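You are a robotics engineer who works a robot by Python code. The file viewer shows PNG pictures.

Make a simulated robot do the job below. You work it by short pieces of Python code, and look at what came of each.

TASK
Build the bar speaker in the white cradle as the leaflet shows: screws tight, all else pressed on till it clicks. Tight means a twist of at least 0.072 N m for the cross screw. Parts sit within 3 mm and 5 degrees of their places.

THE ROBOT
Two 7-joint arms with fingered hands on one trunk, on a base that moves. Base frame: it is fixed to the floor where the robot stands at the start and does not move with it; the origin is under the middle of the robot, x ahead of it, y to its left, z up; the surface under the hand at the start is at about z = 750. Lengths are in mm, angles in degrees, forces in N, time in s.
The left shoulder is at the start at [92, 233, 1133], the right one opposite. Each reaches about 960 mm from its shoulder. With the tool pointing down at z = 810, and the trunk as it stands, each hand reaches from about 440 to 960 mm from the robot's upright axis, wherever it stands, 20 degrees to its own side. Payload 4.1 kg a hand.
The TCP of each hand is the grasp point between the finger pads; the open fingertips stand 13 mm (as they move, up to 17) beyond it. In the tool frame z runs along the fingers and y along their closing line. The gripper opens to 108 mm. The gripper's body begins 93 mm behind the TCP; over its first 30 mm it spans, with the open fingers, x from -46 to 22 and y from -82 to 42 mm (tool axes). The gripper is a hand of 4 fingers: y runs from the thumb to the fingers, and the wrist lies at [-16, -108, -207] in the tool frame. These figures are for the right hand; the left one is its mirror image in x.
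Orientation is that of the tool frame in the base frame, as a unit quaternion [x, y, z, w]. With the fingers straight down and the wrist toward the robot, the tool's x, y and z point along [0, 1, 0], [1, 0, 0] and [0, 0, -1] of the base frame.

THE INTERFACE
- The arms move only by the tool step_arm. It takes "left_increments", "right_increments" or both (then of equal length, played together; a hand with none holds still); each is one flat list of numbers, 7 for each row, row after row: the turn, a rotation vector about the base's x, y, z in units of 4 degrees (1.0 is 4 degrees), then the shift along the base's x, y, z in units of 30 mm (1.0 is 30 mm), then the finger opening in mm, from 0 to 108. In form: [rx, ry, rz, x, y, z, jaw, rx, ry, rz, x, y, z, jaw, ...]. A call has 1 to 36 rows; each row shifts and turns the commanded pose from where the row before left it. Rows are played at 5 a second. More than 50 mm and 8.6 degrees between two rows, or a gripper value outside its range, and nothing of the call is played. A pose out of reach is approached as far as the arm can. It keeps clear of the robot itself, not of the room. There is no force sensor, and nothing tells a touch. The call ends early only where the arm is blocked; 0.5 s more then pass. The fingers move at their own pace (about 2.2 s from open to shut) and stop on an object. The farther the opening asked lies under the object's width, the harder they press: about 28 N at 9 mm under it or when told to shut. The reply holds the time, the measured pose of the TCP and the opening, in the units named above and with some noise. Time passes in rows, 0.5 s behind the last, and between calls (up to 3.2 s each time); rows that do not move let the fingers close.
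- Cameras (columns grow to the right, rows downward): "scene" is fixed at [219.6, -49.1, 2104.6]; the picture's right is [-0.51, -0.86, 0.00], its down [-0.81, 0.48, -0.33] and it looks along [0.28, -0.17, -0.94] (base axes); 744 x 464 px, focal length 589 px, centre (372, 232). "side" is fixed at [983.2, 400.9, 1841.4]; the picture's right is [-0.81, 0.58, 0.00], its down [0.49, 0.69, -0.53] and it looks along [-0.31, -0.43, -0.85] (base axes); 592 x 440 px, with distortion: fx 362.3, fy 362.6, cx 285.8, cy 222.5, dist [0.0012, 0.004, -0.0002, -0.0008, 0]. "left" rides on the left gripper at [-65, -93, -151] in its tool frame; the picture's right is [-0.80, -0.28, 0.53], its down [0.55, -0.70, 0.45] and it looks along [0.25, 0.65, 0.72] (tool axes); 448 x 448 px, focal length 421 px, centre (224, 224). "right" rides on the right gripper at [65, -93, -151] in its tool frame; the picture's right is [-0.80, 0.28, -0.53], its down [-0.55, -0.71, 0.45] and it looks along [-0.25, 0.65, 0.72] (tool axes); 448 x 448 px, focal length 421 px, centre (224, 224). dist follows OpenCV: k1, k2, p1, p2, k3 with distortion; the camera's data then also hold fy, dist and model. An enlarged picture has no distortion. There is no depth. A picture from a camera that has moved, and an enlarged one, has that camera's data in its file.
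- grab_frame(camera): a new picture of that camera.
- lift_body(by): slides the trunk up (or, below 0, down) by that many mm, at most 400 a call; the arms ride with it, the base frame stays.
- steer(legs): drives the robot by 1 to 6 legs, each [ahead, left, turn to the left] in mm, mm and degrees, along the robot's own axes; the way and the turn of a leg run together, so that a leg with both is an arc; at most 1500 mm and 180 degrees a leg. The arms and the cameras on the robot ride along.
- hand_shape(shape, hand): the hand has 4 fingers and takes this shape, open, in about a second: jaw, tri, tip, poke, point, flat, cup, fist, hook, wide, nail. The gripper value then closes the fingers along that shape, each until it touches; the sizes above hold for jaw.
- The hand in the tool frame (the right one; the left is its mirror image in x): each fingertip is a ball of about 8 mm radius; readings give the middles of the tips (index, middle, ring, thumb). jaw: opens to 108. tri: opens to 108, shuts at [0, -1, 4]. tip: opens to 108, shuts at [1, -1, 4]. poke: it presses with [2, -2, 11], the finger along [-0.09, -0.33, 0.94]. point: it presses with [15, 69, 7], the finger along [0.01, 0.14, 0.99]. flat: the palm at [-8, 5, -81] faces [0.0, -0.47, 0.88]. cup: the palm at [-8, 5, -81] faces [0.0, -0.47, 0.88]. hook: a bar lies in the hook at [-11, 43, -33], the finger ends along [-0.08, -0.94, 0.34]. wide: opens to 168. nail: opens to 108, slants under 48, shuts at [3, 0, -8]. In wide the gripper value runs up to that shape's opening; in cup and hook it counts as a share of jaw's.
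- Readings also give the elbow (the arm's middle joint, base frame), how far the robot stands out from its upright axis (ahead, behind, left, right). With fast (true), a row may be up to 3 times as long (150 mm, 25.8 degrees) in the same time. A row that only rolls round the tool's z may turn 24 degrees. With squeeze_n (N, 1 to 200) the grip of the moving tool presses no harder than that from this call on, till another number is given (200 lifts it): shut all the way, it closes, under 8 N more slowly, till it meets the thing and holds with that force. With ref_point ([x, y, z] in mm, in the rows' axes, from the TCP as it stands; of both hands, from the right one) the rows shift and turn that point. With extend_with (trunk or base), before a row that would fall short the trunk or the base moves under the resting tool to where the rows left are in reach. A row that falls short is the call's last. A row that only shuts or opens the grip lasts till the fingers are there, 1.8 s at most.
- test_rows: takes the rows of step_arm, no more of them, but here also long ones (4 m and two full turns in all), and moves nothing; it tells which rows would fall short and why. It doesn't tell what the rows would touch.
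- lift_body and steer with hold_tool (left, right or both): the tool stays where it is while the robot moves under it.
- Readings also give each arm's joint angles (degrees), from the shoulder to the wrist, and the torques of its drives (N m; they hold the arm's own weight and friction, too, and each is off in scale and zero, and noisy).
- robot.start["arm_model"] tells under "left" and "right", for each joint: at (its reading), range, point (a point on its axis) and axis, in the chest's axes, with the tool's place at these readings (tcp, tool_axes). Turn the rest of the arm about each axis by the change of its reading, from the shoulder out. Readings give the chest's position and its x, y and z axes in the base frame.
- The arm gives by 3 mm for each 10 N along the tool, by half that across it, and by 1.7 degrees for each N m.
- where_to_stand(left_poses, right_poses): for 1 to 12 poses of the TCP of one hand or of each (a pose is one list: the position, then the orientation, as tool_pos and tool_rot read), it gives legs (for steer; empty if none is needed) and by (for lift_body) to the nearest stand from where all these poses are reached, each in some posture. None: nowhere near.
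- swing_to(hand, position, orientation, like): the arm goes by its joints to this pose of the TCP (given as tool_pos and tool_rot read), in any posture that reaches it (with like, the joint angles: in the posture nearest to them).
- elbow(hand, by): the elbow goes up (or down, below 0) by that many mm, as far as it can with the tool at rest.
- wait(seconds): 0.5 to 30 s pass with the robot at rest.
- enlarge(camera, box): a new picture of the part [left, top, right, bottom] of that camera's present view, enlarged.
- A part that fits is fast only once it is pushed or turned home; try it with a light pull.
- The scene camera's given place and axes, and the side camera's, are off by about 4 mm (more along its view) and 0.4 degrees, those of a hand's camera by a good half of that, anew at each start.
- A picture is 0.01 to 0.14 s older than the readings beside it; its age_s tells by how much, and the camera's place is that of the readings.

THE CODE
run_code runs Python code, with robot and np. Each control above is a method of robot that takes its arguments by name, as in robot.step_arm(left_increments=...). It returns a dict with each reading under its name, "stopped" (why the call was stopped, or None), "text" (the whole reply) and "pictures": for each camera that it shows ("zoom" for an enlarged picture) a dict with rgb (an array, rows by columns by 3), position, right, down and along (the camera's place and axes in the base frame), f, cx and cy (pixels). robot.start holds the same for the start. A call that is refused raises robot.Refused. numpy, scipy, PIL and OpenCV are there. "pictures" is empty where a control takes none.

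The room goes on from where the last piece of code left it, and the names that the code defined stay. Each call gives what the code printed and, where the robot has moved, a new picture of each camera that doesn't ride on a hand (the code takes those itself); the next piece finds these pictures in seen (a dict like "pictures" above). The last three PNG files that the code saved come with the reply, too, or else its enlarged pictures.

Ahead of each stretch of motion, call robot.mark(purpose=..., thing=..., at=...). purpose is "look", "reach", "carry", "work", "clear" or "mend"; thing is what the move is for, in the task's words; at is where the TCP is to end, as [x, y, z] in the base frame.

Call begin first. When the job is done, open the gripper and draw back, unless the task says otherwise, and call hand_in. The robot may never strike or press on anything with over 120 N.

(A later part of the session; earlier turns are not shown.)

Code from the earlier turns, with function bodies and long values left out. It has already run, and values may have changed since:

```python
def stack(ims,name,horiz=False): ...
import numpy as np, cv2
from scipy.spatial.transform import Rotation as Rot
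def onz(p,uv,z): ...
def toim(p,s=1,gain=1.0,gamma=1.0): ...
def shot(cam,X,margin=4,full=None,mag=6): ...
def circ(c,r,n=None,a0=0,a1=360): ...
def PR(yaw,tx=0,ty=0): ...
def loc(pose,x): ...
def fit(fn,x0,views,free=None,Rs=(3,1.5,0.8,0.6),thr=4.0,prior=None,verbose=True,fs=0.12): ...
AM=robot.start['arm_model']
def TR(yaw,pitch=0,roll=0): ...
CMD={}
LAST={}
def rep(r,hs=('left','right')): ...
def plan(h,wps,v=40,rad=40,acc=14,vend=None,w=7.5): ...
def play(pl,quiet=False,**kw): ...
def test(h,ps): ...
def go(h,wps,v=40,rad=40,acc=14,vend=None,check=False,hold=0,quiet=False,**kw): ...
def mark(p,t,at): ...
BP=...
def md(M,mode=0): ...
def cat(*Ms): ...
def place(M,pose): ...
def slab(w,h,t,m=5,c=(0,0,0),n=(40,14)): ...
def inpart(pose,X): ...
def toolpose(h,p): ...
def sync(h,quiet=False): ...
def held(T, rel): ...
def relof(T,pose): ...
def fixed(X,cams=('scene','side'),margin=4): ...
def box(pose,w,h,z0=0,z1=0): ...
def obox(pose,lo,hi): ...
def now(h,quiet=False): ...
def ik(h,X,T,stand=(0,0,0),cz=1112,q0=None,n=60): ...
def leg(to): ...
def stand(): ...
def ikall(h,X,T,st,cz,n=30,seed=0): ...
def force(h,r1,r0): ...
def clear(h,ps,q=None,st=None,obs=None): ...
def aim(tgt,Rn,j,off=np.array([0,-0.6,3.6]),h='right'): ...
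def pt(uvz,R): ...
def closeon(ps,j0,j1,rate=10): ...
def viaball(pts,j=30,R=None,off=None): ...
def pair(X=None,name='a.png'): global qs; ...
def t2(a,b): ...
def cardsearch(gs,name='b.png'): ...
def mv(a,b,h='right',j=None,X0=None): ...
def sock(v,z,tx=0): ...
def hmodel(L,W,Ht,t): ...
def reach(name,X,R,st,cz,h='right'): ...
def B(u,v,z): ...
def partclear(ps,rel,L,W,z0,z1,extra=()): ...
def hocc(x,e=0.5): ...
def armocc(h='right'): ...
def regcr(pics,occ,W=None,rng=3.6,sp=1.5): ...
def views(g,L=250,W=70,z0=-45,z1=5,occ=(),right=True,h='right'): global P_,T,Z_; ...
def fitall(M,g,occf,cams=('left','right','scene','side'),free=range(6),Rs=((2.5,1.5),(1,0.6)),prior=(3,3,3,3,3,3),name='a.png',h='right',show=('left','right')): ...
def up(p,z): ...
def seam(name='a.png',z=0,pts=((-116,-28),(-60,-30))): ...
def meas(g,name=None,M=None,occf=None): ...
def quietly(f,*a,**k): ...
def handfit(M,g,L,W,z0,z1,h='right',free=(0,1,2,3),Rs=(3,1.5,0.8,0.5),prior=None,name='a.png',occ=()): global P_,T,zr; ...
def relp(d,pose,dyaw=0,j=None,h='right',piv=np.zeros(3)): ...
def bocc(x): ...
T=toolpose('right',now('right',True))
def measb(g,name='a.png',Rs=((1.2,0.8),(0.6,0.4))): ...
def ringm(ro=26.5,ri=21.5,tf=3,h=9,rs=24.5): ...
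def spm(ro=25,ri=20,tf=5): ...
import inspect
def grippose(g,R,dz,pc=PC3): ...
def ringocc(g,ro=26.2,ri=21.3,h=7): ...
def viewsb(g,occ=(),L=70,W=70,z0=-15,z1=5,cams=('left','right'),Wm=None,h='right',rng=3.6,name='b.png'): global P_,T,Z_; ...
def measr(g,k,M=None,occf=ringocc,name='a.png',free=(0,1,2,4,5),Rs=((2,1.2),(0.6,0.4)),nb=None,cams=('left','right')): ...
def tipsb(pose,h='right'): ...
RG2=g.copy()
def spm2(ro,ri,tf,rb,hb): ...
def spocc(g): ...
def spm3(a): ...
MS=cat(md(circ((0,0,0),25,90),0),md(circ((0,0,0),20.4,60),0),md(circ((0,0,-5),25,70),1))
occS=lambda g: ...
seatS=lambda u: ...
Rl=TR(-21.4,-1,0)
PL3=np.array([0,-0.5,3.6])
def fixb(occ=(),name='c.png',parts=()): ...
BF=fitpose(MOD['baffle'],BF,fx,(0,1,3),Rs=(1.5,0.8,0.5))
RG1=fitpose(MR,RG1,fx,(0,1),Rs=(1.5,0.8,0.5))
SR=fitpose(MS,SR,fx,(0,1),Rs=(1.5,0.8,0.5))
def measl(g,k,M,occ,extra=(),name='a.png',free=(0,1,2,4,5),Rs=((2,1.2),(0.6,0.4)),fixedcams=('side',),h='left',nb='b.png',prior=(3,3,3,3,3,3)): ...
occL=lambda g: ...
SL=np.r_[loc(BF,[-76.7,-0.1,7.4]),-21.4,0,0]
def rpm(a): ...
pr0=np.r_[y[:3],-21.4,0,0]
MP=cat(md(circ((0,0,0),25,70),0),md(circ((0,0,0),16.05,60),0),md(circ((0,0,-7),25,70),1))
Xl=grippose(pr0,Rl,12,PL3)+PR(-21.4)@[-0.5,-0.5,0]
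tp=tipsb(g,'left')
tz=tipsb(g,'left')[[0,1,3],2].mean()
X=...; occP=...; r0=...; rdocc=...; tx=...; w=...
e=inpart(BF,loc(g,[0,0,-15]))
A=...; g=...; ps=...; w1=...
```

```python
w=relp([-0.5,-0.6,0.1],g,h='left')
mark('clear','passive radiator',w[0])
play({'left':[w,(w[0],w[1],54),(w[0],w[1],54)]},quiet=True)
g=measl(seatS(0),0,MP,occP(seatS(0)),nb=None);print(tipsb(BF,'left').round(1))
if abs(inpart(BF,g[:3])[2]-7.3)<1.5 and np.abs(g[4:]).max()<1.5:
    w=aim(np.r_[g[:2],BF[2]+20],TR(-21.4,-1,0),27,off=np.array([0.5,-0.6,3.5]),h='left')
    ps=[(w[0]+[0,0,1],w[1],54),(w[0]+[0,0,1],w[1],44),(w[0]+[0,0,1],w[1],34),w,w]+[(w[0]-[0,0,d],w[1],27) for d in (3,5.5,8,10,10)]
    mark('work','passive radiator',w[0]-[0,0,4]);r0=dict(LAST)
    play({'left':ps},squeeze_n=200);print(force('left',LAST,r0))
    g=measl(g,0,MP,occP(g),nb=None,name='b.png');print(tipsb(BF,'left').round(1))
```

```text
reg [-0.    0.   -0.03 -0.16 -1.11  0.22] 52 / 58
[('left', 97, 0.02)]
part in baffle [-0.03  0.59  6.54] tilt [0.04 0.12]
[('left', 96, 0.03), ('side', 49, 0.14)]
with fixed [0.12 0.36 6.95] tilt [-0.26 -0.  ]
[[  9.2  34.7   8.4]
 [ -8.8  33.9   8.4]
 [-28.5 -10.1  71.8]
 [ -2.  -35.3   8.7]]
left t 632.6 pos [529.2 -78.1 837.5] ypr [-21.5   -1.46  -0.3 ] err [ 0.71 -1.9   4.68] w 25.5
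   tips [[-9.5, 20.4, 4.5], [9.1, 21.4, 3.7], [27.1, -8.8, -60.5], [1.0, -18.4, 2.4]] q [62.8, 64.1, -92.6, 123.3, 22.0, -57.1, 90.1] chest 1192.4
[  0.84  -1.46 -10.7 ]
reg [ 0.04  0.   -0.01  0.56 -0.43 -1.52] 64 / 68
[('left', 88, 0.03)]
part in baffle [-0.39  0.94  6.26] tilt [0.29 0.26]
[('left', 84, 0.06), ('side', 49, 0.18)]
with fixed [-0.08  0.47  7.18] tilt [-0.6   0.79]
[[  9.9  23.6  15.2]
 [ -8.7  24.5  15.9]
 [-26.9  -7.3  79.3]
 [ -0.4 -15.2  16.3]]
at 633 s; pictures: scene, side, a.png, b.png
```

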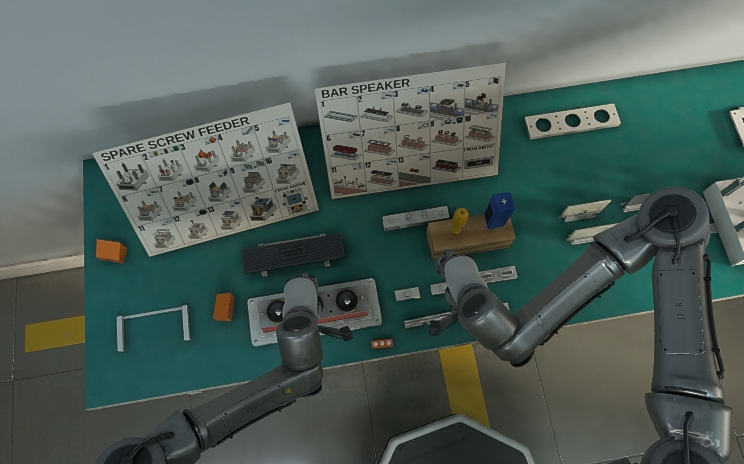

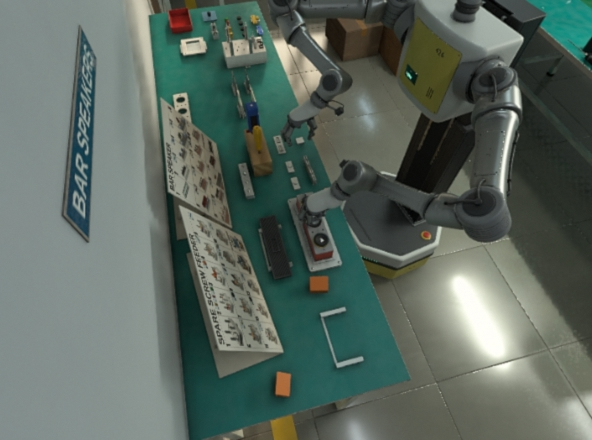

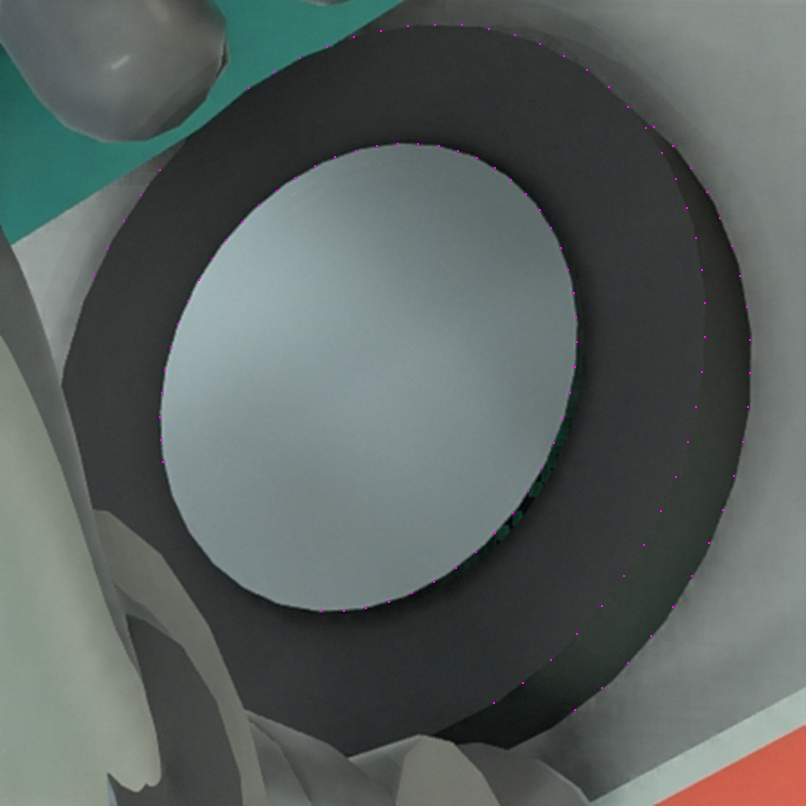

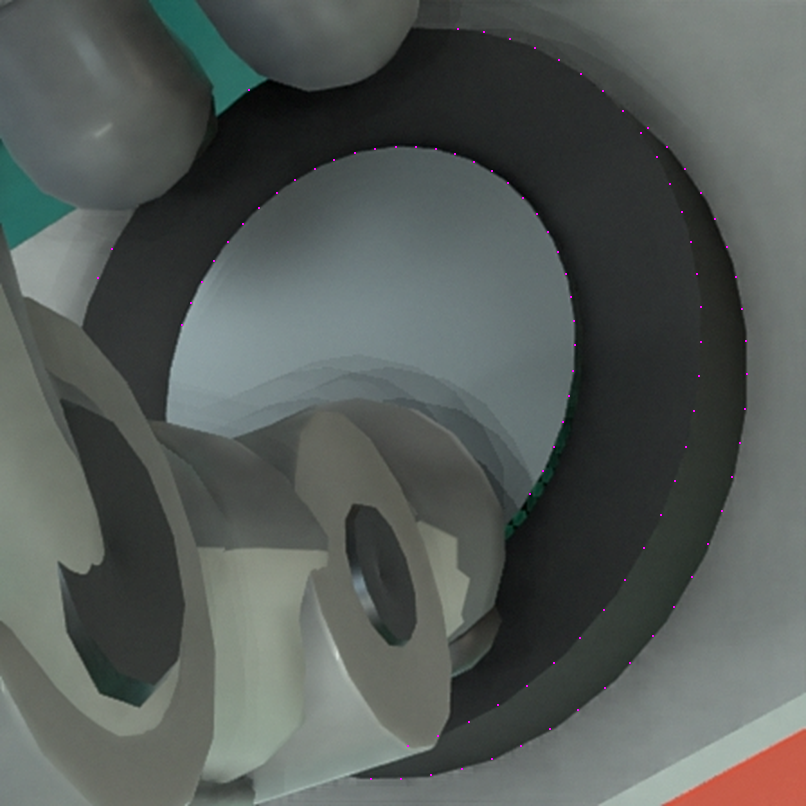

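```python
RD=np.r_[loc(BF,[0,0.4,7.0]),-21.4,0,0]
p=now('right',True);toim(p,2,1.3).save('a.png')
a=shot('scene',np.array([[474,-528,975],[474,-528,810],[506,-446,950],[506,-446,810]]),margin=12);b_=shot('side',np.array([[474,-528,975],[474,-528,810],[506,-446,950],[506,-446,810]]),margin=12)
stack([toim(a,1.3,1.6),toim(b_,1.4,1.6)],'b.png',True)
cl0=np.r_[BP['clamp'][:4],0,0]
a=shot('scene',box(cl0,260,80,-12,0));toim(a,2,1.2).save('c.png')
```

```text
at 633 s; pictures: a.png, b.png, c.png
```

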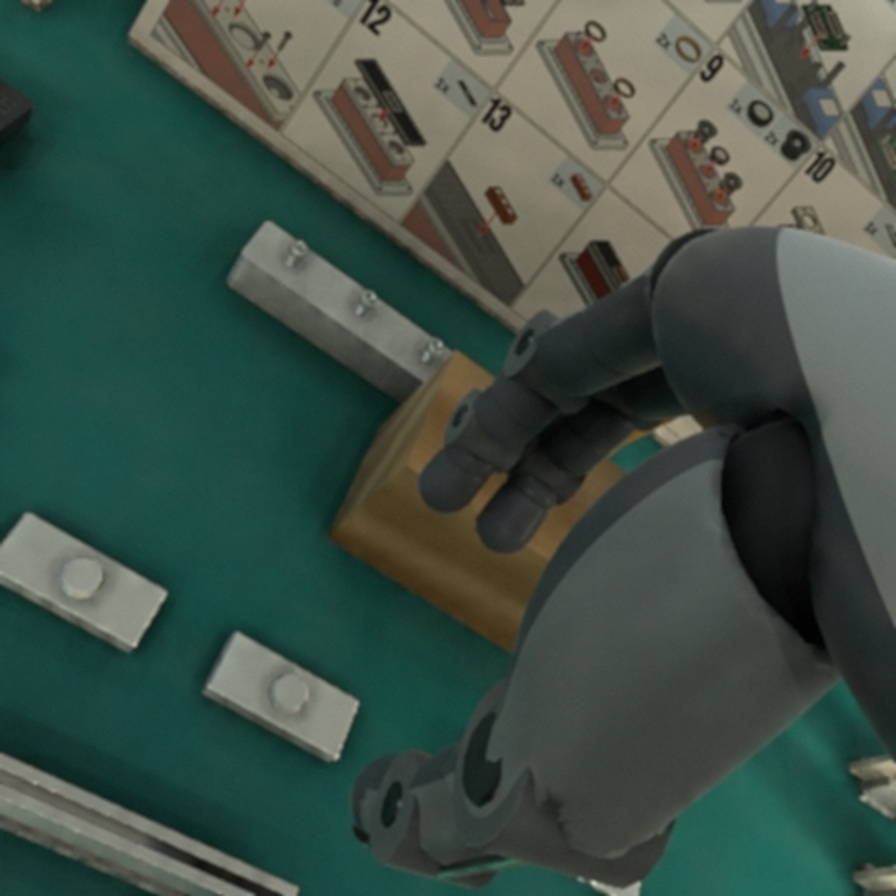

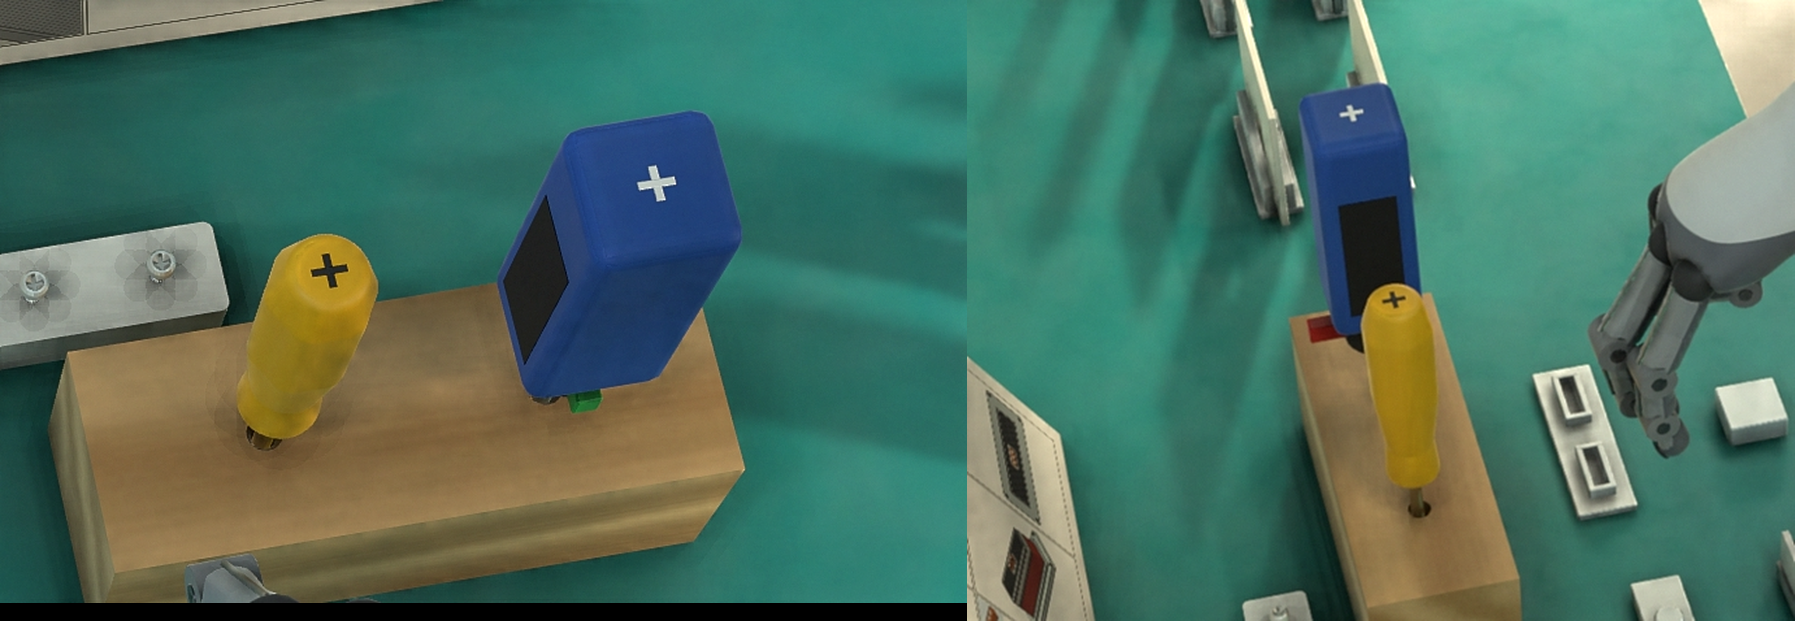

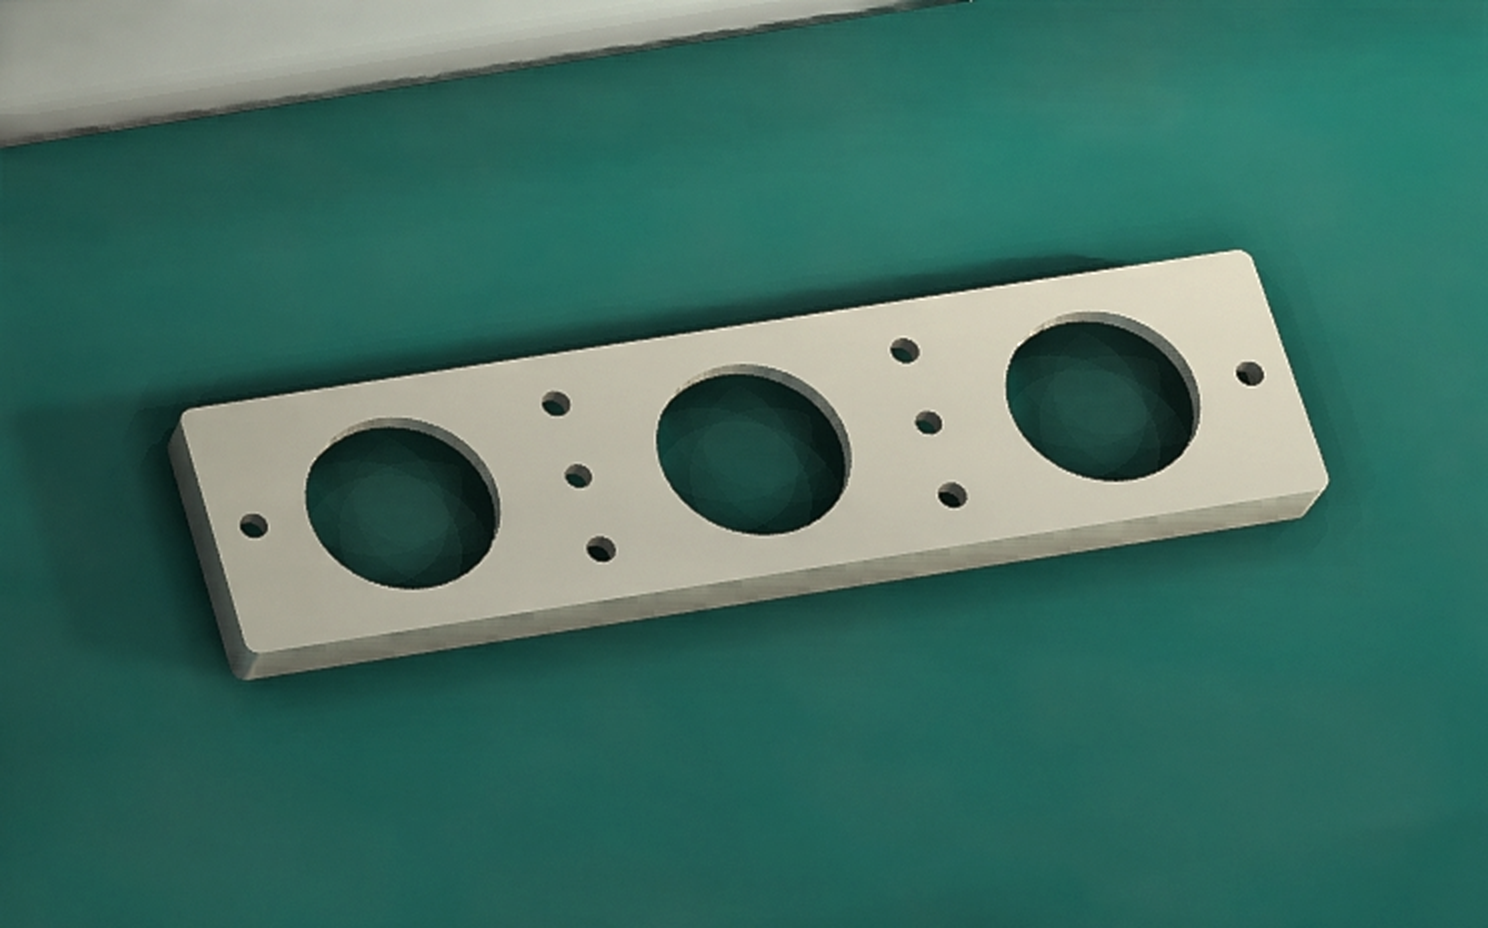

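```python
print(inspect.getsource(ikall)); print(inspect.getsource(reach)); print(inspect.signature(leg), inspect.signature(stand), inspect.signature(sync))
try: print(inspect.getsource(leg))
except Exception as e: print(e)
def clm(a): 
    return cat(slab(240,60,a[0]),*[md(circ((u,0,0),a[1],50),0) for u in (-78,0,78)],*[md(circ((u,v,0),a[2],14),0) for u,v in ((-111,0),(111,0),(-39,0),(39,0),(-39,18),(39,18),(-39,-18),(39,-18))],*[md(circ((u,0,-a[3]),a[1],50),-1) for u in (-78,0,78)])
fx=fixed(box(cl0,260,80,-12,0))
y,ms=fit(lambda y,i:place(clm(y[6:]),y[:6]),[*cl0,12,21,2.9,5],fx,free=(0,1,2,3,6,7,8,9),Rs=(1.5,1,0.5))
cl0=y[:6].copy();MC=clm(y[6:])
print(inpart(np.r_[0,0,0,-21.38,0,0],onz(a,[400,100],750)),inpart(np.r_[0,0,0,-21.38,0,0],onz(a,[200,60],750)),inpart(np.r_[0,0,0,-21.38,0,0],cl0[:3]))
```

```text
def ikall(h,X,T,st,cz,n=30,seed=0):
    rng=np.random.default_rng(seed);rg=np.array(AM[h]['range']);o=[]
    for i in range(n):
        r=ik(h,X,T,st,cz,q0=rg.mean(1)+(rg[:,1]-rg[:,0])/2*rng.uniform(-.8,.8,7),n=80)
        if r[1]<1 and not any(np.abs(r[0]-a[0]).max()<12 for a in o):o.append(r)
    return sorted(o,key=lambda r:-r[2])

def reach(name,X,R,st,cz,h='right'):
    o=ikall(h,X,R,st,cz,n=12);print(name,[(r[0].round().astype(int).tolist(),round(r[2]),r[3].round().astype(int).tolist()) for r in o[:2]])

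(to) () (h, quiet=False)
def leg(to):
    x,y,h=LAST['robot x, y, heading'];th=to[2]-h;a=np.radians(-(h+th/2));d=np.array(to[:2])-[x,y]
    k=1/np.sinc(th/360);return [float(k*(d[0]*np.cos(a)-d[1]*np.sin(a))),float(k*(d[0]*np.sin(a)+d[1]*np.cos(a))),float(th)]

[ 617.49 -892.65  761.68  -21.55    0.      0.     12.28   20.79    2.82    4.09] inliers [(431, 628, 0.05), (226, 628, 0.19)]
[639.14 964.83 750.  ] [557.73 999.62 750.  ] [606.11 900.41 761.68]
at 633 s; pictures: 4336_zoom.png, 4337_zoom.png
```

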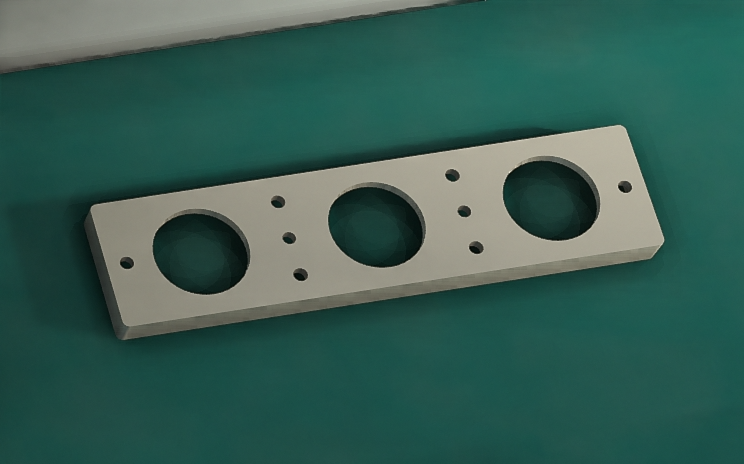

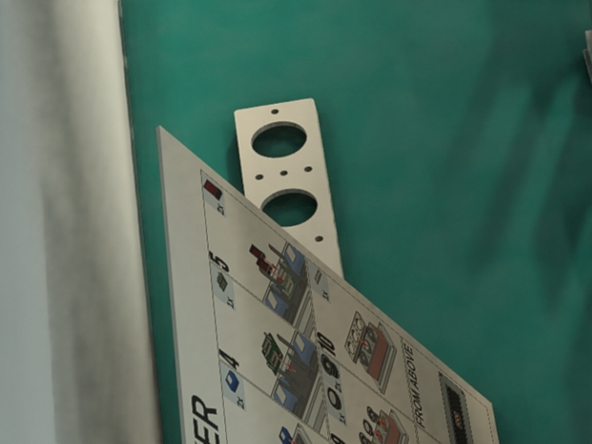

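```python
Rd=TR(68.6)
poses={'clamp':('right',cl0[:3]+[0,0,2],TR(-21.5,-1)),'clampup':('right',cl0[:3]+[0,0,60],TR(-21.5,-1)),'cradle':('right',BF[:3]+[0,0,16],TR(-21.4,-1)),
 'scr0':('right',loc(np.r_[BP['bar'][:4],0,0],[-60,0,12]),TR(-21.4)),'drv':('right',[474,-528.4,905],Rd),'drvup':('right',[474,-528.4,1000],Rd),
 'drive1':('right',loc(BF,[-39,-18,170]),Rd),'drive2':('right',loc(BF,[39,-18,170]),Rd),'grille':('right',[672.9,-100.4,775],TR(-21.4)),'button':('right',[382,-171,765],TR(-26)),
 'lcam':('left',[562,211,965],TR(-90))}
for st,cz in (((-92.3,-145.6,-11.8),1192),((-72,-186,-10),1140),((-55,-200,-14),1150),((-60,-230,-15),1160),((-75,-260,-15),1150)):
    o=[]
    for k,(h,X,R) in poses.items():
        r=ikall(h,X,R,st,cz,n=8);o.append((k,round(r[0][2]) if r else None, round(r[0][0][3]) if r else None))
    print(st,cz,o)
```

```text
(-92.3, -145.6, -11.8) 1192 [('clamp', None, None), ('clampup', None, None), ('cradle', 23, 65), ('scr0', 49, 82), ('drv', 56, 77), ('drvup', 50, 79), ('drive1', 32, 88), ('drive2', 29, 85), ('grille', None, None), ('button', 30, 97), ('lcam', 41, 71)]
(-72, -186, -10) 1140 [('clamp', 16, 18), ('clampup', 24, 26), ('cradle', 23, 68), ('scr0', 42, 93), ('drv', 51, 88), ('drvup', 46, 88), ('drive1', 33, 90), ('drive2', 24, 91), ('grille', 14, 43), ('button', 28, 101), ('lcam', 35, 70)]
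(-55, -200, -14) 1150 [('clamp', 21, 23), ('clampup', 30, 32), ('cradle', 16, 64), ('scr0', 41, 91), ('drv', 49, 89), ('drvup', 44, 90), ('drive1', 29, 88), ('drive2', 38, 103), ('grille', None, None), ('button', 22, 97), ('lcam', 37, 74)]
(-60, -230, -15) 1160 [('clamp', 27, 29), ('clampup', 35, 37), ('cradle', 10, 55), ('scr0', 42, 86), ('drv', 46, 89), ('drvup', 41, 90), ('drive1', 26, 66), ('drive2', 33, 98), ('grille', None, None), ('button', 17, 91), ('lcam', 35, 70)]
(-75, -260, -15) 1150 [('clamp', 31, 33), ('clampup', 31, 40), ('cradle', 5, 45), ('scr0', 38, 81), ('drv', 43, 88), ('drvup', 39, 89), ('drive1', 21, 53), ('drive2', 30, 91), ('grille', None, None), ('button', 14, 85), ('lcam', 31, 61)]
at 633 s; pictures: none, as the robot has not moved
```

```python
q0=np.array(LAST['right_joint angles'],float);res=[]
for x_ in (-75,-55,-35):
  for y_ in (-170,-190,-210):
    for hd in (-14,-8,-2):
      for cz in (1080,1130):
        st=(x_,y_,hd);a_=ik('right',cl0[:3]+[0,0,2],TR(-21.5,-1),st,cz,q0=[60,70,-90,50,20,-40,90],n=50);b_=ik('right',BF[:3]+[0,0,16],TR(-21.4,-1),st,cz,q0=[70,5,-85,85,30,-90,110],n=50)
        c_=ik('right',B(200,495,890),TR(-21.4,-1),st,cz,q0=q0,n=50)
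        if a_[1]<1 and b_[1]<1:res.append((min(a_[2],b_[2],c_[2]),st,cz,round(x_*0.9312-y_*0.3645),a_[0].round().tolist(),b_[0].round().tolist(),round(c_[2]),round(c_[1],1)))
for r in sorted(res,key=lambda r:-r[0])[:12]:print(r)
print(np.array(AM['right']['range']).tolist())
```

```text
(np.float64(2.4362713199860195), (-75, -210, -14), 1130, 7, [64.0, 50.0, -79.0, 47.0, 77.0, -34.0, 28.0], [91.0, -5.0, -90.0, 81.0, 52.0, -89.0, 117.0], 2, np.float64(0.0))
(np.float64(1.623563955073962), (-75, -190, -14), 1130, -1, [65.0, 47.0, -76.0, 38.0, 83.0, -35.0, 16.0], [89.0, -2.0, -90.0, 84.0, 51.0, -89.0, 117.0], 2, np.float64(0.0))
(np.float64(0.605975568814415), (-75, -210, -14), 1080, 7, [67.0, 55.0, -79.0, 54.0, 76.0, -38.0, 30.0], [99.0, -3.0, -90.0, 84.0, 59.0, -88.0, 118.0], 1, np.float64(0.0))
(np.float64(0.0), (-75, -170, -14), 1080, -8, [68.0, 49.0, -74.0, 36.0, 86.0, -40.0, 11.0], [97.0, 3.0, -90.0, 91.0, 58.0, -88.0, 119.0], 0, np.float64(6.8))
(np.float64(0.0), (-75, -170, -8), 1080, -8, [63.0, 62.0, -77.0, 50.0, 85.0, -36.0, 20.0], [96.0, 11.0, -92.0, 97.0, 58.0, -90.0, 124.0], 0, np.float64(36.6))
(np.float64(0.0), (-75, -170, -8), 1130, -8, [60.0, 57.0, -76.0, 42.0, 87.0, -33.0, 16.0], [87.0, 8.0, -91.0, 94.0, 50.0, -92.0, 122.0], 0, np.float64(22.3))
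(np.float64(0.0), (-75, -170, -2), 1080, -8, [59.0, 73.0, -79.0, 58.0, 85.0, -33.0, 25.0], [96.0, 18.0, -94.0, 103.0, 60.0, -90.0, 128.0], 0, np.float64(66.3))
(np.float64(0.0), (-75, -170, -2), 1130, -8, [55.0, 68.0, -79.0, 52.0, 86.0, -29.0, 23.0], [87.0, 15.0, -92.0, 100.0, 51.0, -93.0, 126.0], 0, np.float64(50.5))
(np.float64(0.0), (-75, -190, -14), 1080, -1, [67.0, 53.0, -77.0, 47.0, 81.0, -38.0, 22.0], [98.0, 0.0, -90.0, 88.0, 59.0, -88.0, 119.0], 0, np.float64(1.4))
(np.float64(0.0), (-75, -190, -8), 1080, -1, [63.0, 64.0, -79.0, 57.0, 79.0, -36.0, 29.0], [97.0, 8.0, -92.0, 94.0, 59.0, -90.0, 123.0], 0, np.float64(32.7))
(np.float64(0.0), (-75, -190, -8), 1130, -1, [60.0, 60.0, -80.0, 51.0, 80.0, -32.0, 27.0], [88.0, 5.0, -91.0, 91.0, 51.0, -92.0, 121.0], 0, np.float64(19.0))
(np.float64(0.0), (-75, -190, -2), 1080, -1, [59.0, 74.0, -80.0, 63.0, 79.0, -32.0, 33.0], [97.0, 15.0, -94.0, 100.0, 61.0, -90.0, 128.0], 0, np.float64(63.2))
[[-66.0, 170.0], [-23.0, 147.0], [-147.0, 147.0], [2.0, 144.0], [-164.0, 164.0], [-115.0, 115.0], [-172.0, 172.0]]
at 633 s; pictures: none, as the robot has not moved
```

```python
res=[]
for x_ in (-75,-55,-35):
  for y_ in (-170,-190,-210):
    for hd in (-14,-8,-2):
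      for cz in (1130,1170):
        st=(x_,y_,hd);a_=ik('right',cl0[:3]+[0,0,2],TR(-21.5,-1),st,cz,q0=[60,70,-90,50,20,-40,90],n=50);b_=ik('right',BF[:3]+[0,0,16],TR(-21.4,-1),st,cz,q0=[70,5,-85,85,30,-90,110],n=50)
        c_=ik('right',loc(BF,[-39,18,170]),Rd,st,cz,q0=[80,40,-80,90,60,-60,60],n=60);d_=ik('right',loc(BF,[100,0,0]),TR(-21.4),st,cz,q0=[70,5,-85,85,30,-90,110],n=50)
        if a_[1]<1 and b_[1]<1:res.append((round(min(a_[2],b_[2],c_[2],d_[2])),st,cz,round(x_*0.9312-y_*0.3645),a_[0].round().astype(int).tolist(),b_[0].round().astype(int).tolist(),c_[0].round().astype(int).tolist(),round(d_[2])))
for r in sorted(res,key=lambda r:-r[0])[:12]:print(r)
```

```text
(22, (-55, -190, -14), 1130, 18, [63, 53, -80, 50, 78, -33, 26], [90, -1, -91, 89, 52, -91, 121], [94, 11, -70, 83, 87, -56, 9], 22)
(21, (-75, -170, -8), 1130, -8, [60, 57, -76, 42, 87, -33, 16], [87, 8, -91, 94, 50, -92, 122], [91, 20, -69, 88, 86, -57, 10], 21)
(21, (-75, -190, -14), 1130, -1, [65, 47, -76, 38, 83, -35, 16], [89, -2, -90, 84, 51, -89, 117], [95, 9, -69, 77, 89, -57, 5], 22)
(21, (-75, -190, -8), 1130, -1, [60, 60, -80, 51, 80, -32, 27], [88, 5, -91, 91, 51, -92, 121], [92, 18, -70, 85, 86, -57, 10], 21)
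(21, (-75, -210, -8), 1130, 7, [60, 61, -81, 57, 74, -31, 36], [89, 2, -91, 87, 52, -91, 121], [93, 15, -70, 82, 86, -57, 10], 21)
(21, (-55, -170, -14), 1130, 11, [64, 50, -77, 41, 85, -34, 15], [89, 1, -91, 92, 50, -91, 121], [93, 14, -70, 86, 87, -56, 9], 21)
(21, (-55, -210, -8), 1130, 25, [59, 65, -82, 64, 69, -31, 41], [90, 3, -92, 91, 53, -92, 125], [93, 17, -71, 87, 84, -56, 15], 21)
(21, (-35, -170, -14), 1130, 29, [62, 56, -80, 51, 81, -32, 24], [91, 2, -93, 96, 52, -92, 125], [93, 15, -71, 91, 85, -56, 13], 21)
(21, (-35, -190, -14), 1130, 37, [62, 58, -81, 58, 74, -32, 33], [92, -1, -93, 93, 53, -91, 125], [95, 13, -71, 88, 85, -55, 14], 21)
(20, (-75, -190, -2), 1130, -1, [56, 70, -81, 58, 79, -28, 33], [87, 12, -92, 97, 52, -93, 126], [90, 26, -70, 92, 83, -56, 16], 20)
(20, (-75, -210, -2), 1130, 7, [55, 71, -82, 64, 72, -28, 41], [88, 10, -92, 94, 53, -93, 126], [90, 23, -71, 90, 83, -56, 16], 20)
(20, (-55, -170, -8), 1130, 11, [59, 62, -80, 52, 83, -30, 24], [89, 9, -93, 98, 52, -93, 126], [91, 22, -71, 93, 84, -56, 14], 20)
at 633 s; pictures: none, as the robot has not moved
```

```python
to=np.array([-72,-195,-9.]);dz=1135-LAST['chest position'][2]
def pre(X,R,to,dz):
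    x,y,h=LAST['robot x, y, heading'];Q=Rot.from_euler('z',to[2]-h,degrees=True).as_matrix()
    return Q.T@(np.array(X,float)-[to[0],to[1],dz])+[x,y,0],Q.T@R
Xl,Rl2=pre([562,211,965],TR(-90),to,dz);Xr,Rr2=pre(B(520,600,925),TR(-21.5,-1),to,dz)
X=CMD['left'][0]
pl_=plan('left',[(X+[0,0,50],None,34),(Xl,Rl2,66)],v=45,rad=40)
pr_=plan('right',[(B(420,505,960),None,66),(Xr,Rr2,72)],v=45,rad=60)
t1=test('left',pl_);t2_=test('right',pr_);print(t1,t2_,len(pl_),len(pr_),Xl,Xr);clear('right',pr_)
if t1.startswith('every row') and t2_.startswith('every row'):
    mark('reach','clamp plate',cl0[:3]+[0,0,16]);play({'left':pl_,'right':pr_})
    r=robot.steer(legs=[leg(to)]);rep(r,());print(r['robot x, y, heading'])
    r=robot.lift_body(by=float(1135-r['chest position'][2]));rep(r,())
    sync('left');sync('right')
```

```text
every row is in reach
left fingertips at the last pose, as now bent (base frame): [[550.0, 210.0, 1017.0], [568.0, 208.0, 1017.0], [587.0, 236.0, 1081.0], [562.0, 249.0, 1018.0]] right hand would fall short: row 6 (row 6: joint 4, 6 at its end (1 is at the shoulder); short by 21.0 mm and 0.0 degrees; another posture of the arm reaches the last pose; with extend_with the robot looks for a place from which the rows are in reach)
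right fingertips at the last pose, as now bent (base frame): [[363.0, -681.0, 980.0], [355.0, -697.0, 980.0], [305.0, -695.0, 1043.0], [289.0, -662.0, 979.0]] 12 11 [ 560.78  228.94 1022.4 ] [ 323.4  -674.54  982.4 ]
clear {'yellow': (81, 5, 2), 'blue': (61, 5, 4), 'leaf1': (365, 5, 0), 'leaf2': (280, 5, 5)} q [  9.  60.   1. 135.  43. -95.  49.] err 0.0 margin 9 elbow [ -65. -731. 1011.]
at 633 s; pictures: scene, side
```

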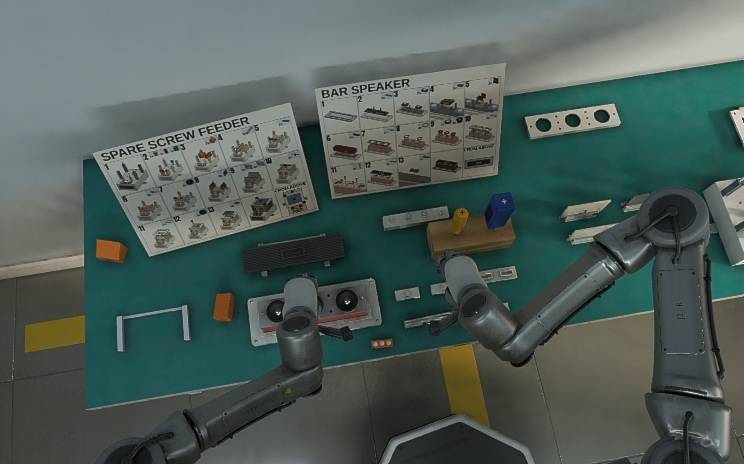

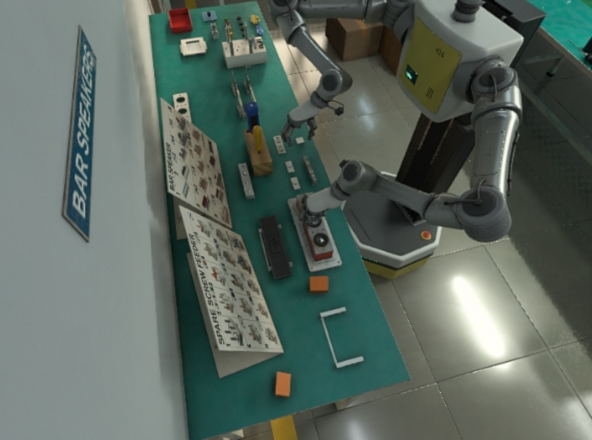

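```python
Xr,Rr2=pre(B(560,740,875),TR(-21.5,-1),to,dz)
pr_=plan('right',[(B(440,520,880),None,66),(Xr,Rr2,72)],v=45,rad=60)
t2_=test('right',pr_);print(t2_,len(pr_),Xr,inpart(np.r_[0,0,0,-21.38,0,0],Xr));clear('right',pr_)
if t1.startswith('every row') and t2_.startswith('every row'):
    mark('reach','clamp plate',cl0[:3]+[0,0,16]);play({'left':pl_,'right':pr_})
    r=robot.steer(legs=[leg(to)]);rep(r,());print(r['robot x, y, heading'])
    r=robot.lift_body(by=float(1135-r['chest position'][2]));rep(r,())
    sync('left');sync('right')
```

```text
every row is in reach
right fingertips at the last pose, as now bent (base frame): [[475.0, -775.0, 930.0], [466.0, -791.0, 930.0], [417.0, -789.0, 993.0], [400.0, -756.0, 929.0]] 13 [ 434.72 -768.39  932.4 ] [557.03 684.92 932.4 ]
clear {'yellow': (77, 5, 2), 'blue': (57, 5, 4), 'leaf1': (364, 5, 0), 'leaf2': (191, 5, 12)} q [ 31.  79. -38. 107.  50. -59.  55.] err 0.0 margin 37 elbow [ -15. -771. 1142.]
left t 636.4 pos [ 559.4  230.5 1020.9] ypr [-92.64  -0.11   0.35] err [-1.38  1.56 -1.5 ] w 65.4
   tips [[-8.9, 39.5, 4.6], [8.7, 40.0, 4.3], [27.1, -8.8, -60.5], [4.4, -39.5, 3.4]] q [82.4, 91.8, -86.9, 85.6, 142.0, -72.6, -79.8] chest 1193.7
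right t 636.4 pos [ 435.7 -767.2  933.7] ypr [-24.08  -1.11   0.24] err [0.98 1.19 1.3 ] w 70.8
   tips [[8.8, 42.4, 3.4], [-8.9, 43.0, 5.3], [-27.6, -8.4, -60.2], [-4.4, -43.3, 3.0]] q [80.9, 89.6, -108.3, 108.6, 46.7, -35.3, 78.4] chest 1193.7
[-67.6, -197.9, -9.0]
now left [562.11 211.21 962.59] [-89.83  -0.01   0.41] cam-read [ 0.02  0.63 -1.02] now-cmd [  1.33 -17.73 -59.81]
now right [ 485.8  -791.14  874.59] [-21.39  -1.12   0.39] cam-read [-2.8  -0.89 -1.01] now-cmd [ 51.08 -22.76 -57.81]
at 639 s; pictures: scene, side
```

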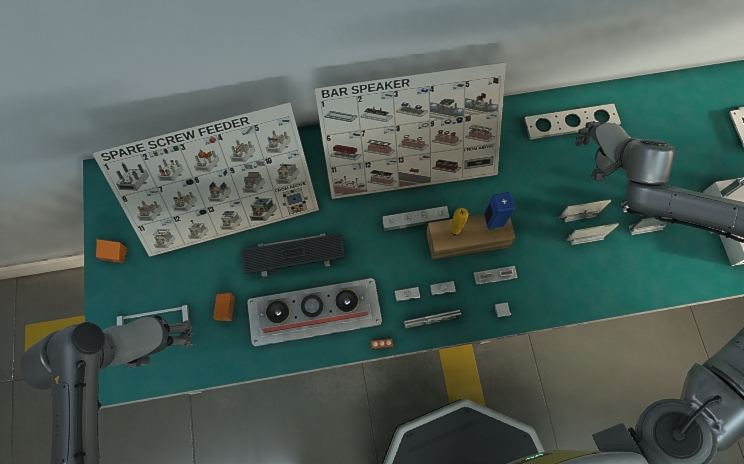

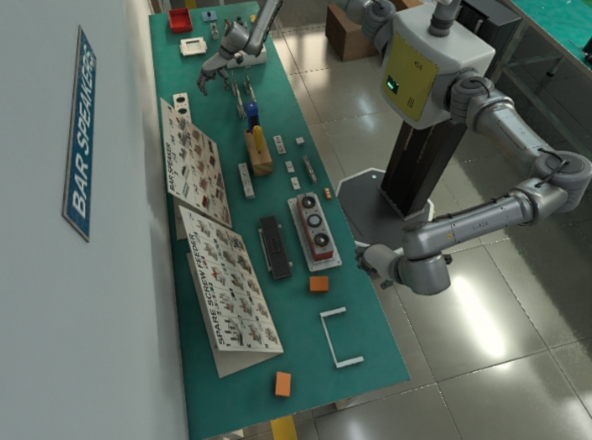

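```python
occAll=ringocc(RG1)+ringocc(RG2)+spocc(SR)+spocc(SL)+rdocc(RD)
fixb(occAll,parts=[(MS,SL),(MS,SR),(MP,RD)])
Rc=TR(-21.55,-0.3,0);PCc=np.array([-2,-0.5,3.6])
Xh=grippose(cl0,Rc,12,PCc)
ps=plan('right',[(Xh+[0,0,45],Rc,72),(Xh,Rc,72)],v=35,rad=35,vend=4)
tx=test('right',ps+[(Xh-[0,0,15],Rc,72)]);print(tx,len(ps));clear('right',ps)
if tx.startswith('every row'):
    mark('reach','clamp plate',Xh);play({'right':ps});r0=dict(LAST)
    g=handfit(MC,cl0,250,70,-12,3,free=(0,1,2,3),Rs=(4,2,1,0.5))
```

```text
scene baffle vs nominal seat [ 0.23 -1.69  0.1  -0.34  0.    0.  ] cradle [-0.02 -0.07  0.   -0.    0.    0.  ]
    part [-76.69  -0.35   7.4 ]
    part [77.18 -1.28  7.66]
    part [-0.05  0.35  7.  ]
side baffle vs nominal seat [ 0.11 -1.33  0.1  -0.34  0.    0.  ] cradle [ 0.11  0.12  0.   -0.02  0.    0.  ]
    part [-76.7   -0.24   7.4 ]
    part [77.04 -1.05  7.66]
    part [0.06 0.27 7.  ]
every row is in reach
right fingertips at the last pose, as now bent (base frame): [[663.0, -898.0, 758.0], [657.0, -915.0, 758.0], [602.0, -913.0, 821.0], [578.0, -879.0, 758.0]] 9
clear {'yellow': (238, 4, 0), 'blue': (140, 4, 0), 'leaf1': (577, 4, 1), 'leaf2': (130, 4, 8)} q [ 64.  61. -87.  55.  81. -30.  32.] err 0.0 margin 53 elbow [ 208. -751. 1098.]
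right t 641.6 pos [ 620.1 -891.4  774.9] ypr [-21.6   -0.09  -0.06] err [ 1.43 -0.44 -2.38] w 71.0
   tips [[8.8, 42.4, 3.4], [-8.9, 43.0, 5.3], [-27.6, -8.4, -60.2], [-4.4, -43.3, 3.0]] q [73.3, 60.1, -106.7, 55.2, 93.1, -22.9, 33.0] chest 1134.3
[ 617.62 -892.46  761.68  -21.55    0.      0.  ] inliers [(219, 628, 0.04)]
moved [-0.22  0.06  0.    0.    0.    0.  ]
tips in part [[-11.5, 44.0, 10.2], [6.2, 44.6, 8.3], [24.8, -7.1, 73.5], [1.6, -41.7, 10.2]]
at 642 s; pictures: scene, side, a.png
```

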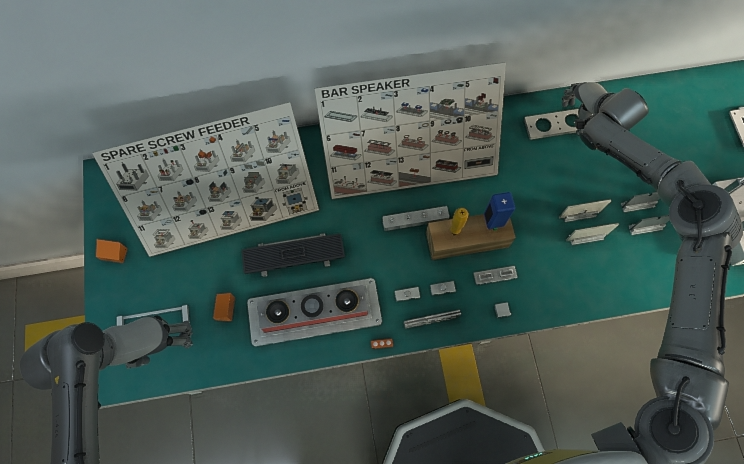

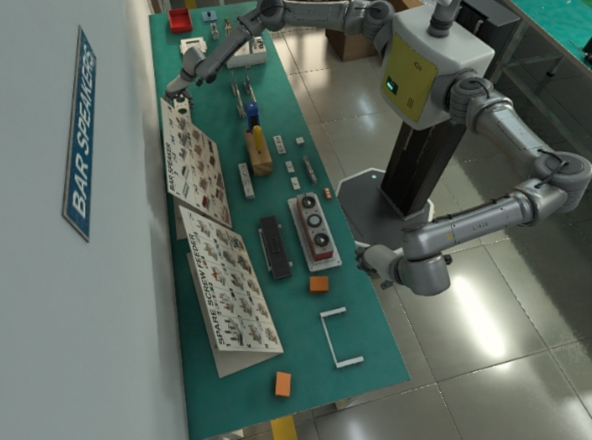

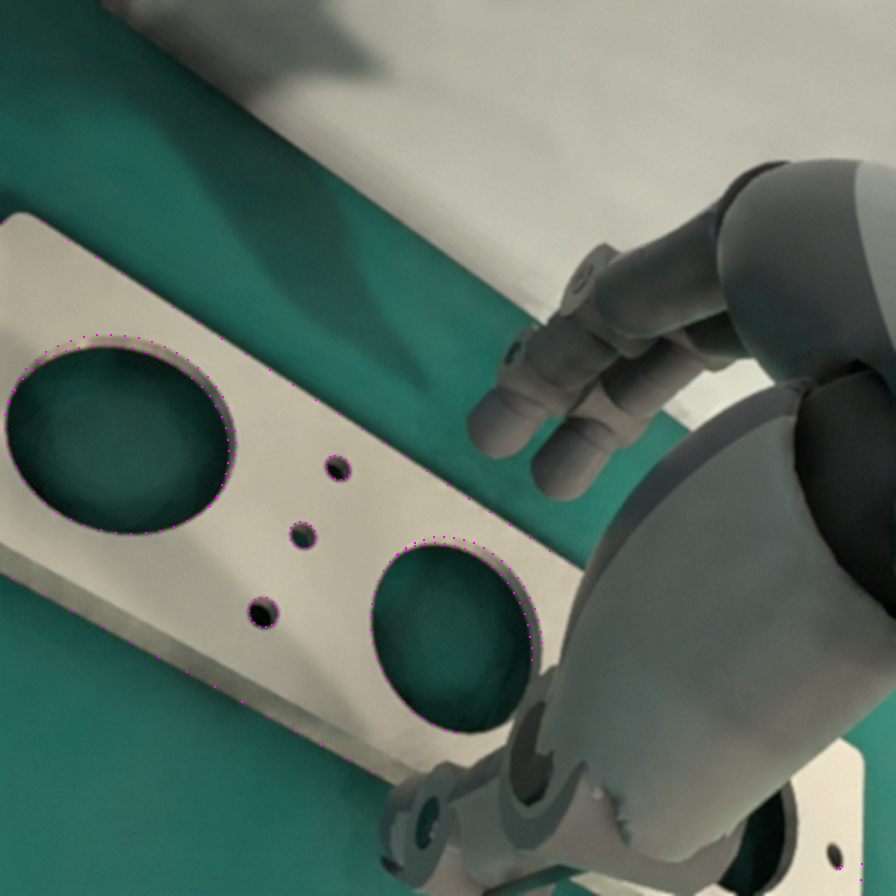

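```python
w=relp([0.7,-2.0,-13.2],g)
mark('reach','clamp plate',w[0])
go('right',[w],v=6,vend=2.5);print(force('right',LAST,r0))
g=handfit(MC,g,250,70,-12,3,free=(0,1,2,3),Rs=(2,1,0.5),name=None)
```

```text
right t 642.8 pos [ 617.7 -889.2  762.6] ypr [-21.6   -0.19  -0.13] err [ 1.14  1.68 -1.48] w 71.0
   tips [[8.8, 42.4, 3.4], [-8.9, 43.0, 5.3], [-27.6, -8.4, -60.2], [-4.4, -43.3, 3.0]] q [72.0, 59.5, -106.7, 54.6, 92.3, -21.7, 33.7] chest 1134.3
[ 0.45  1.24 -1.92]
[ 618.85 -892.98  761.56  -21.6     0.      0.  ] inliers [(208, 628, 0.05)]
moved [ 0.03  1.33 -0.12 -0.05  0.    0.  ]
tips in part [[-10.2, 41.5, -2.7], [7.5, 42.1, -4.6], [26.2, -9.6, 60.7], [3.0, -44.2, -2.7]]
at 643 s; pictures: scene, side, 4376_zoom.png, 4377_zoom.png, 4378_zoom.png
```

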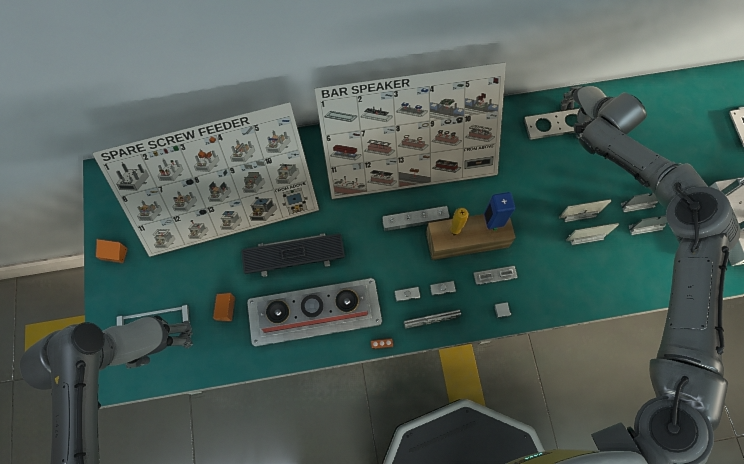

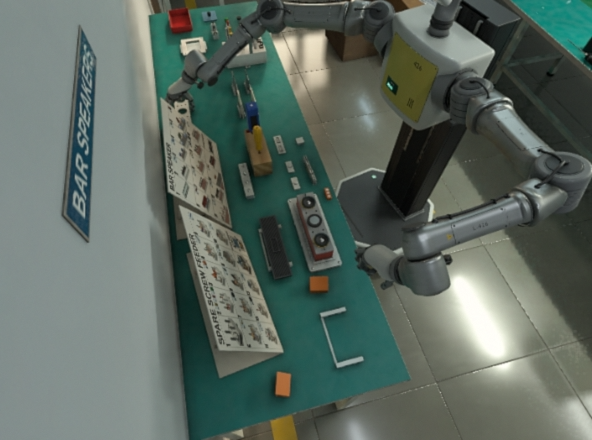

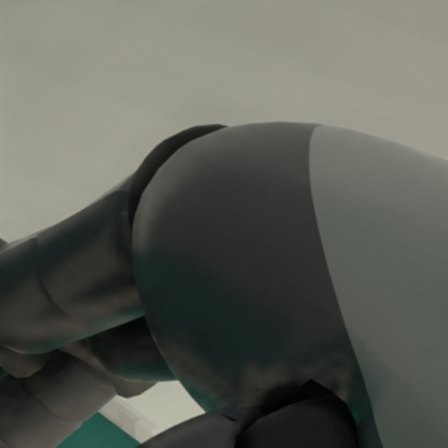

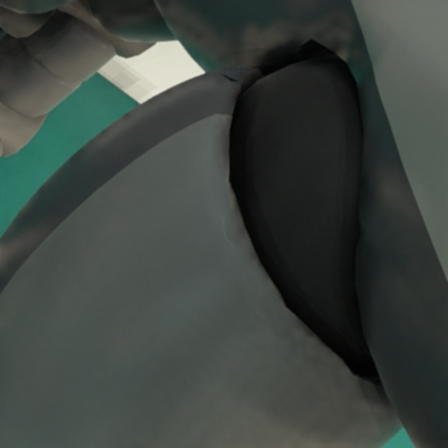

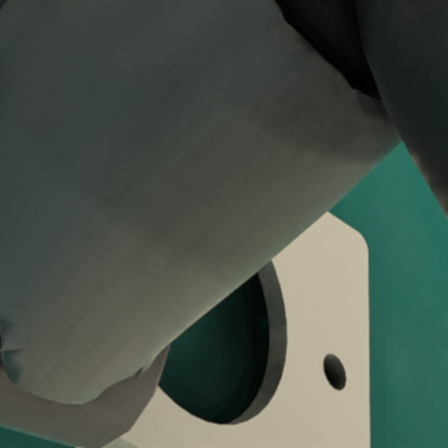

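```python
w=relp([0,0.5,-0.7],g)
play({'right':[w]+[(w[0],w[1],35)]*3},squeeze_n=8);print(force('right',LAST,r0))
g1=handfit(MC,g,250,70,-12,3,free=(0,1,2,3),Rs=(2,1,0.5),name=None);relc=relof(T,g1);t0=LAST['t']
X=CMD['right'][0]
mark('carry','clamp plate',BF[:3]+[0,0,16])
go('right',[(X+[0,0,35],None,None)],v=14,vend=10)
g=handfit(MC,held(toolpose('right',now('right',True)),relc),250,70,-12,3,free=range(6),Rs=(2,1,0.5));print(LAST['t']-t0)
```

```text
right t 644.0 pos [ 618.4 -890.6  762.4] ypr [-21.6   -0.09  -0.06] err [ 1.38  0.46 -0.98] w 56.1
   tips [[9.0, 33.5, 3.9], [-9.2, 34.7, 3.7], [-27.1, -6.8, -61.8], [-3.6, -38.6, 3.2]] q [71.8, 59.2, -106.3, 54.0, 93.0, -22.0, 32.7] chest 1134.3
[ 0.65  1.35 -3.72]
[ 616.27 -893.58  762.51  -20.98    0.      0.  ] inliers [(214, 628, 0.04)]
moved [ 1.51 -2.19  0.95  0.62  0.    0.  ]
tips in part [[-10.2, 34.6, -3.4], [8.0, 35.6, -3.2], [25.2, -6.3, 62.3], [1.6, -37.6, -2.9]]
right t 645.1 pos [ 618.7 -890.2  796.9] ypr [-21.6   -0.09  -0.06] err [ 1.68  0.86 -1.48] w 55.5
   tips [[10.0, 34.5, 3.7], [-8.8, 33.9, 4.3], [-27.2, -3.9, -71.4], [-3.6, -38.6, 3.2]] q [75.9, 62.1, -108.8, 58.3, 92.5, -23.3, 34.8] chest 1134.7
[ 616.56 -890.66  795.88  -20.53    0.34    0.86] inliers [(203, 628, 0.04)]
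moved [-0.16 -0.12 -0.15  0.41  0.34  0.86]
tips in part [[-10.8, 35.8, -3.4], [8.0, 34.9, -3.7], [24.5, -3.0, 72.4], [1.5, -37.5, -2.5]]
1.1000000000000227
at 645 s; pictures: scene, side, a.png
```

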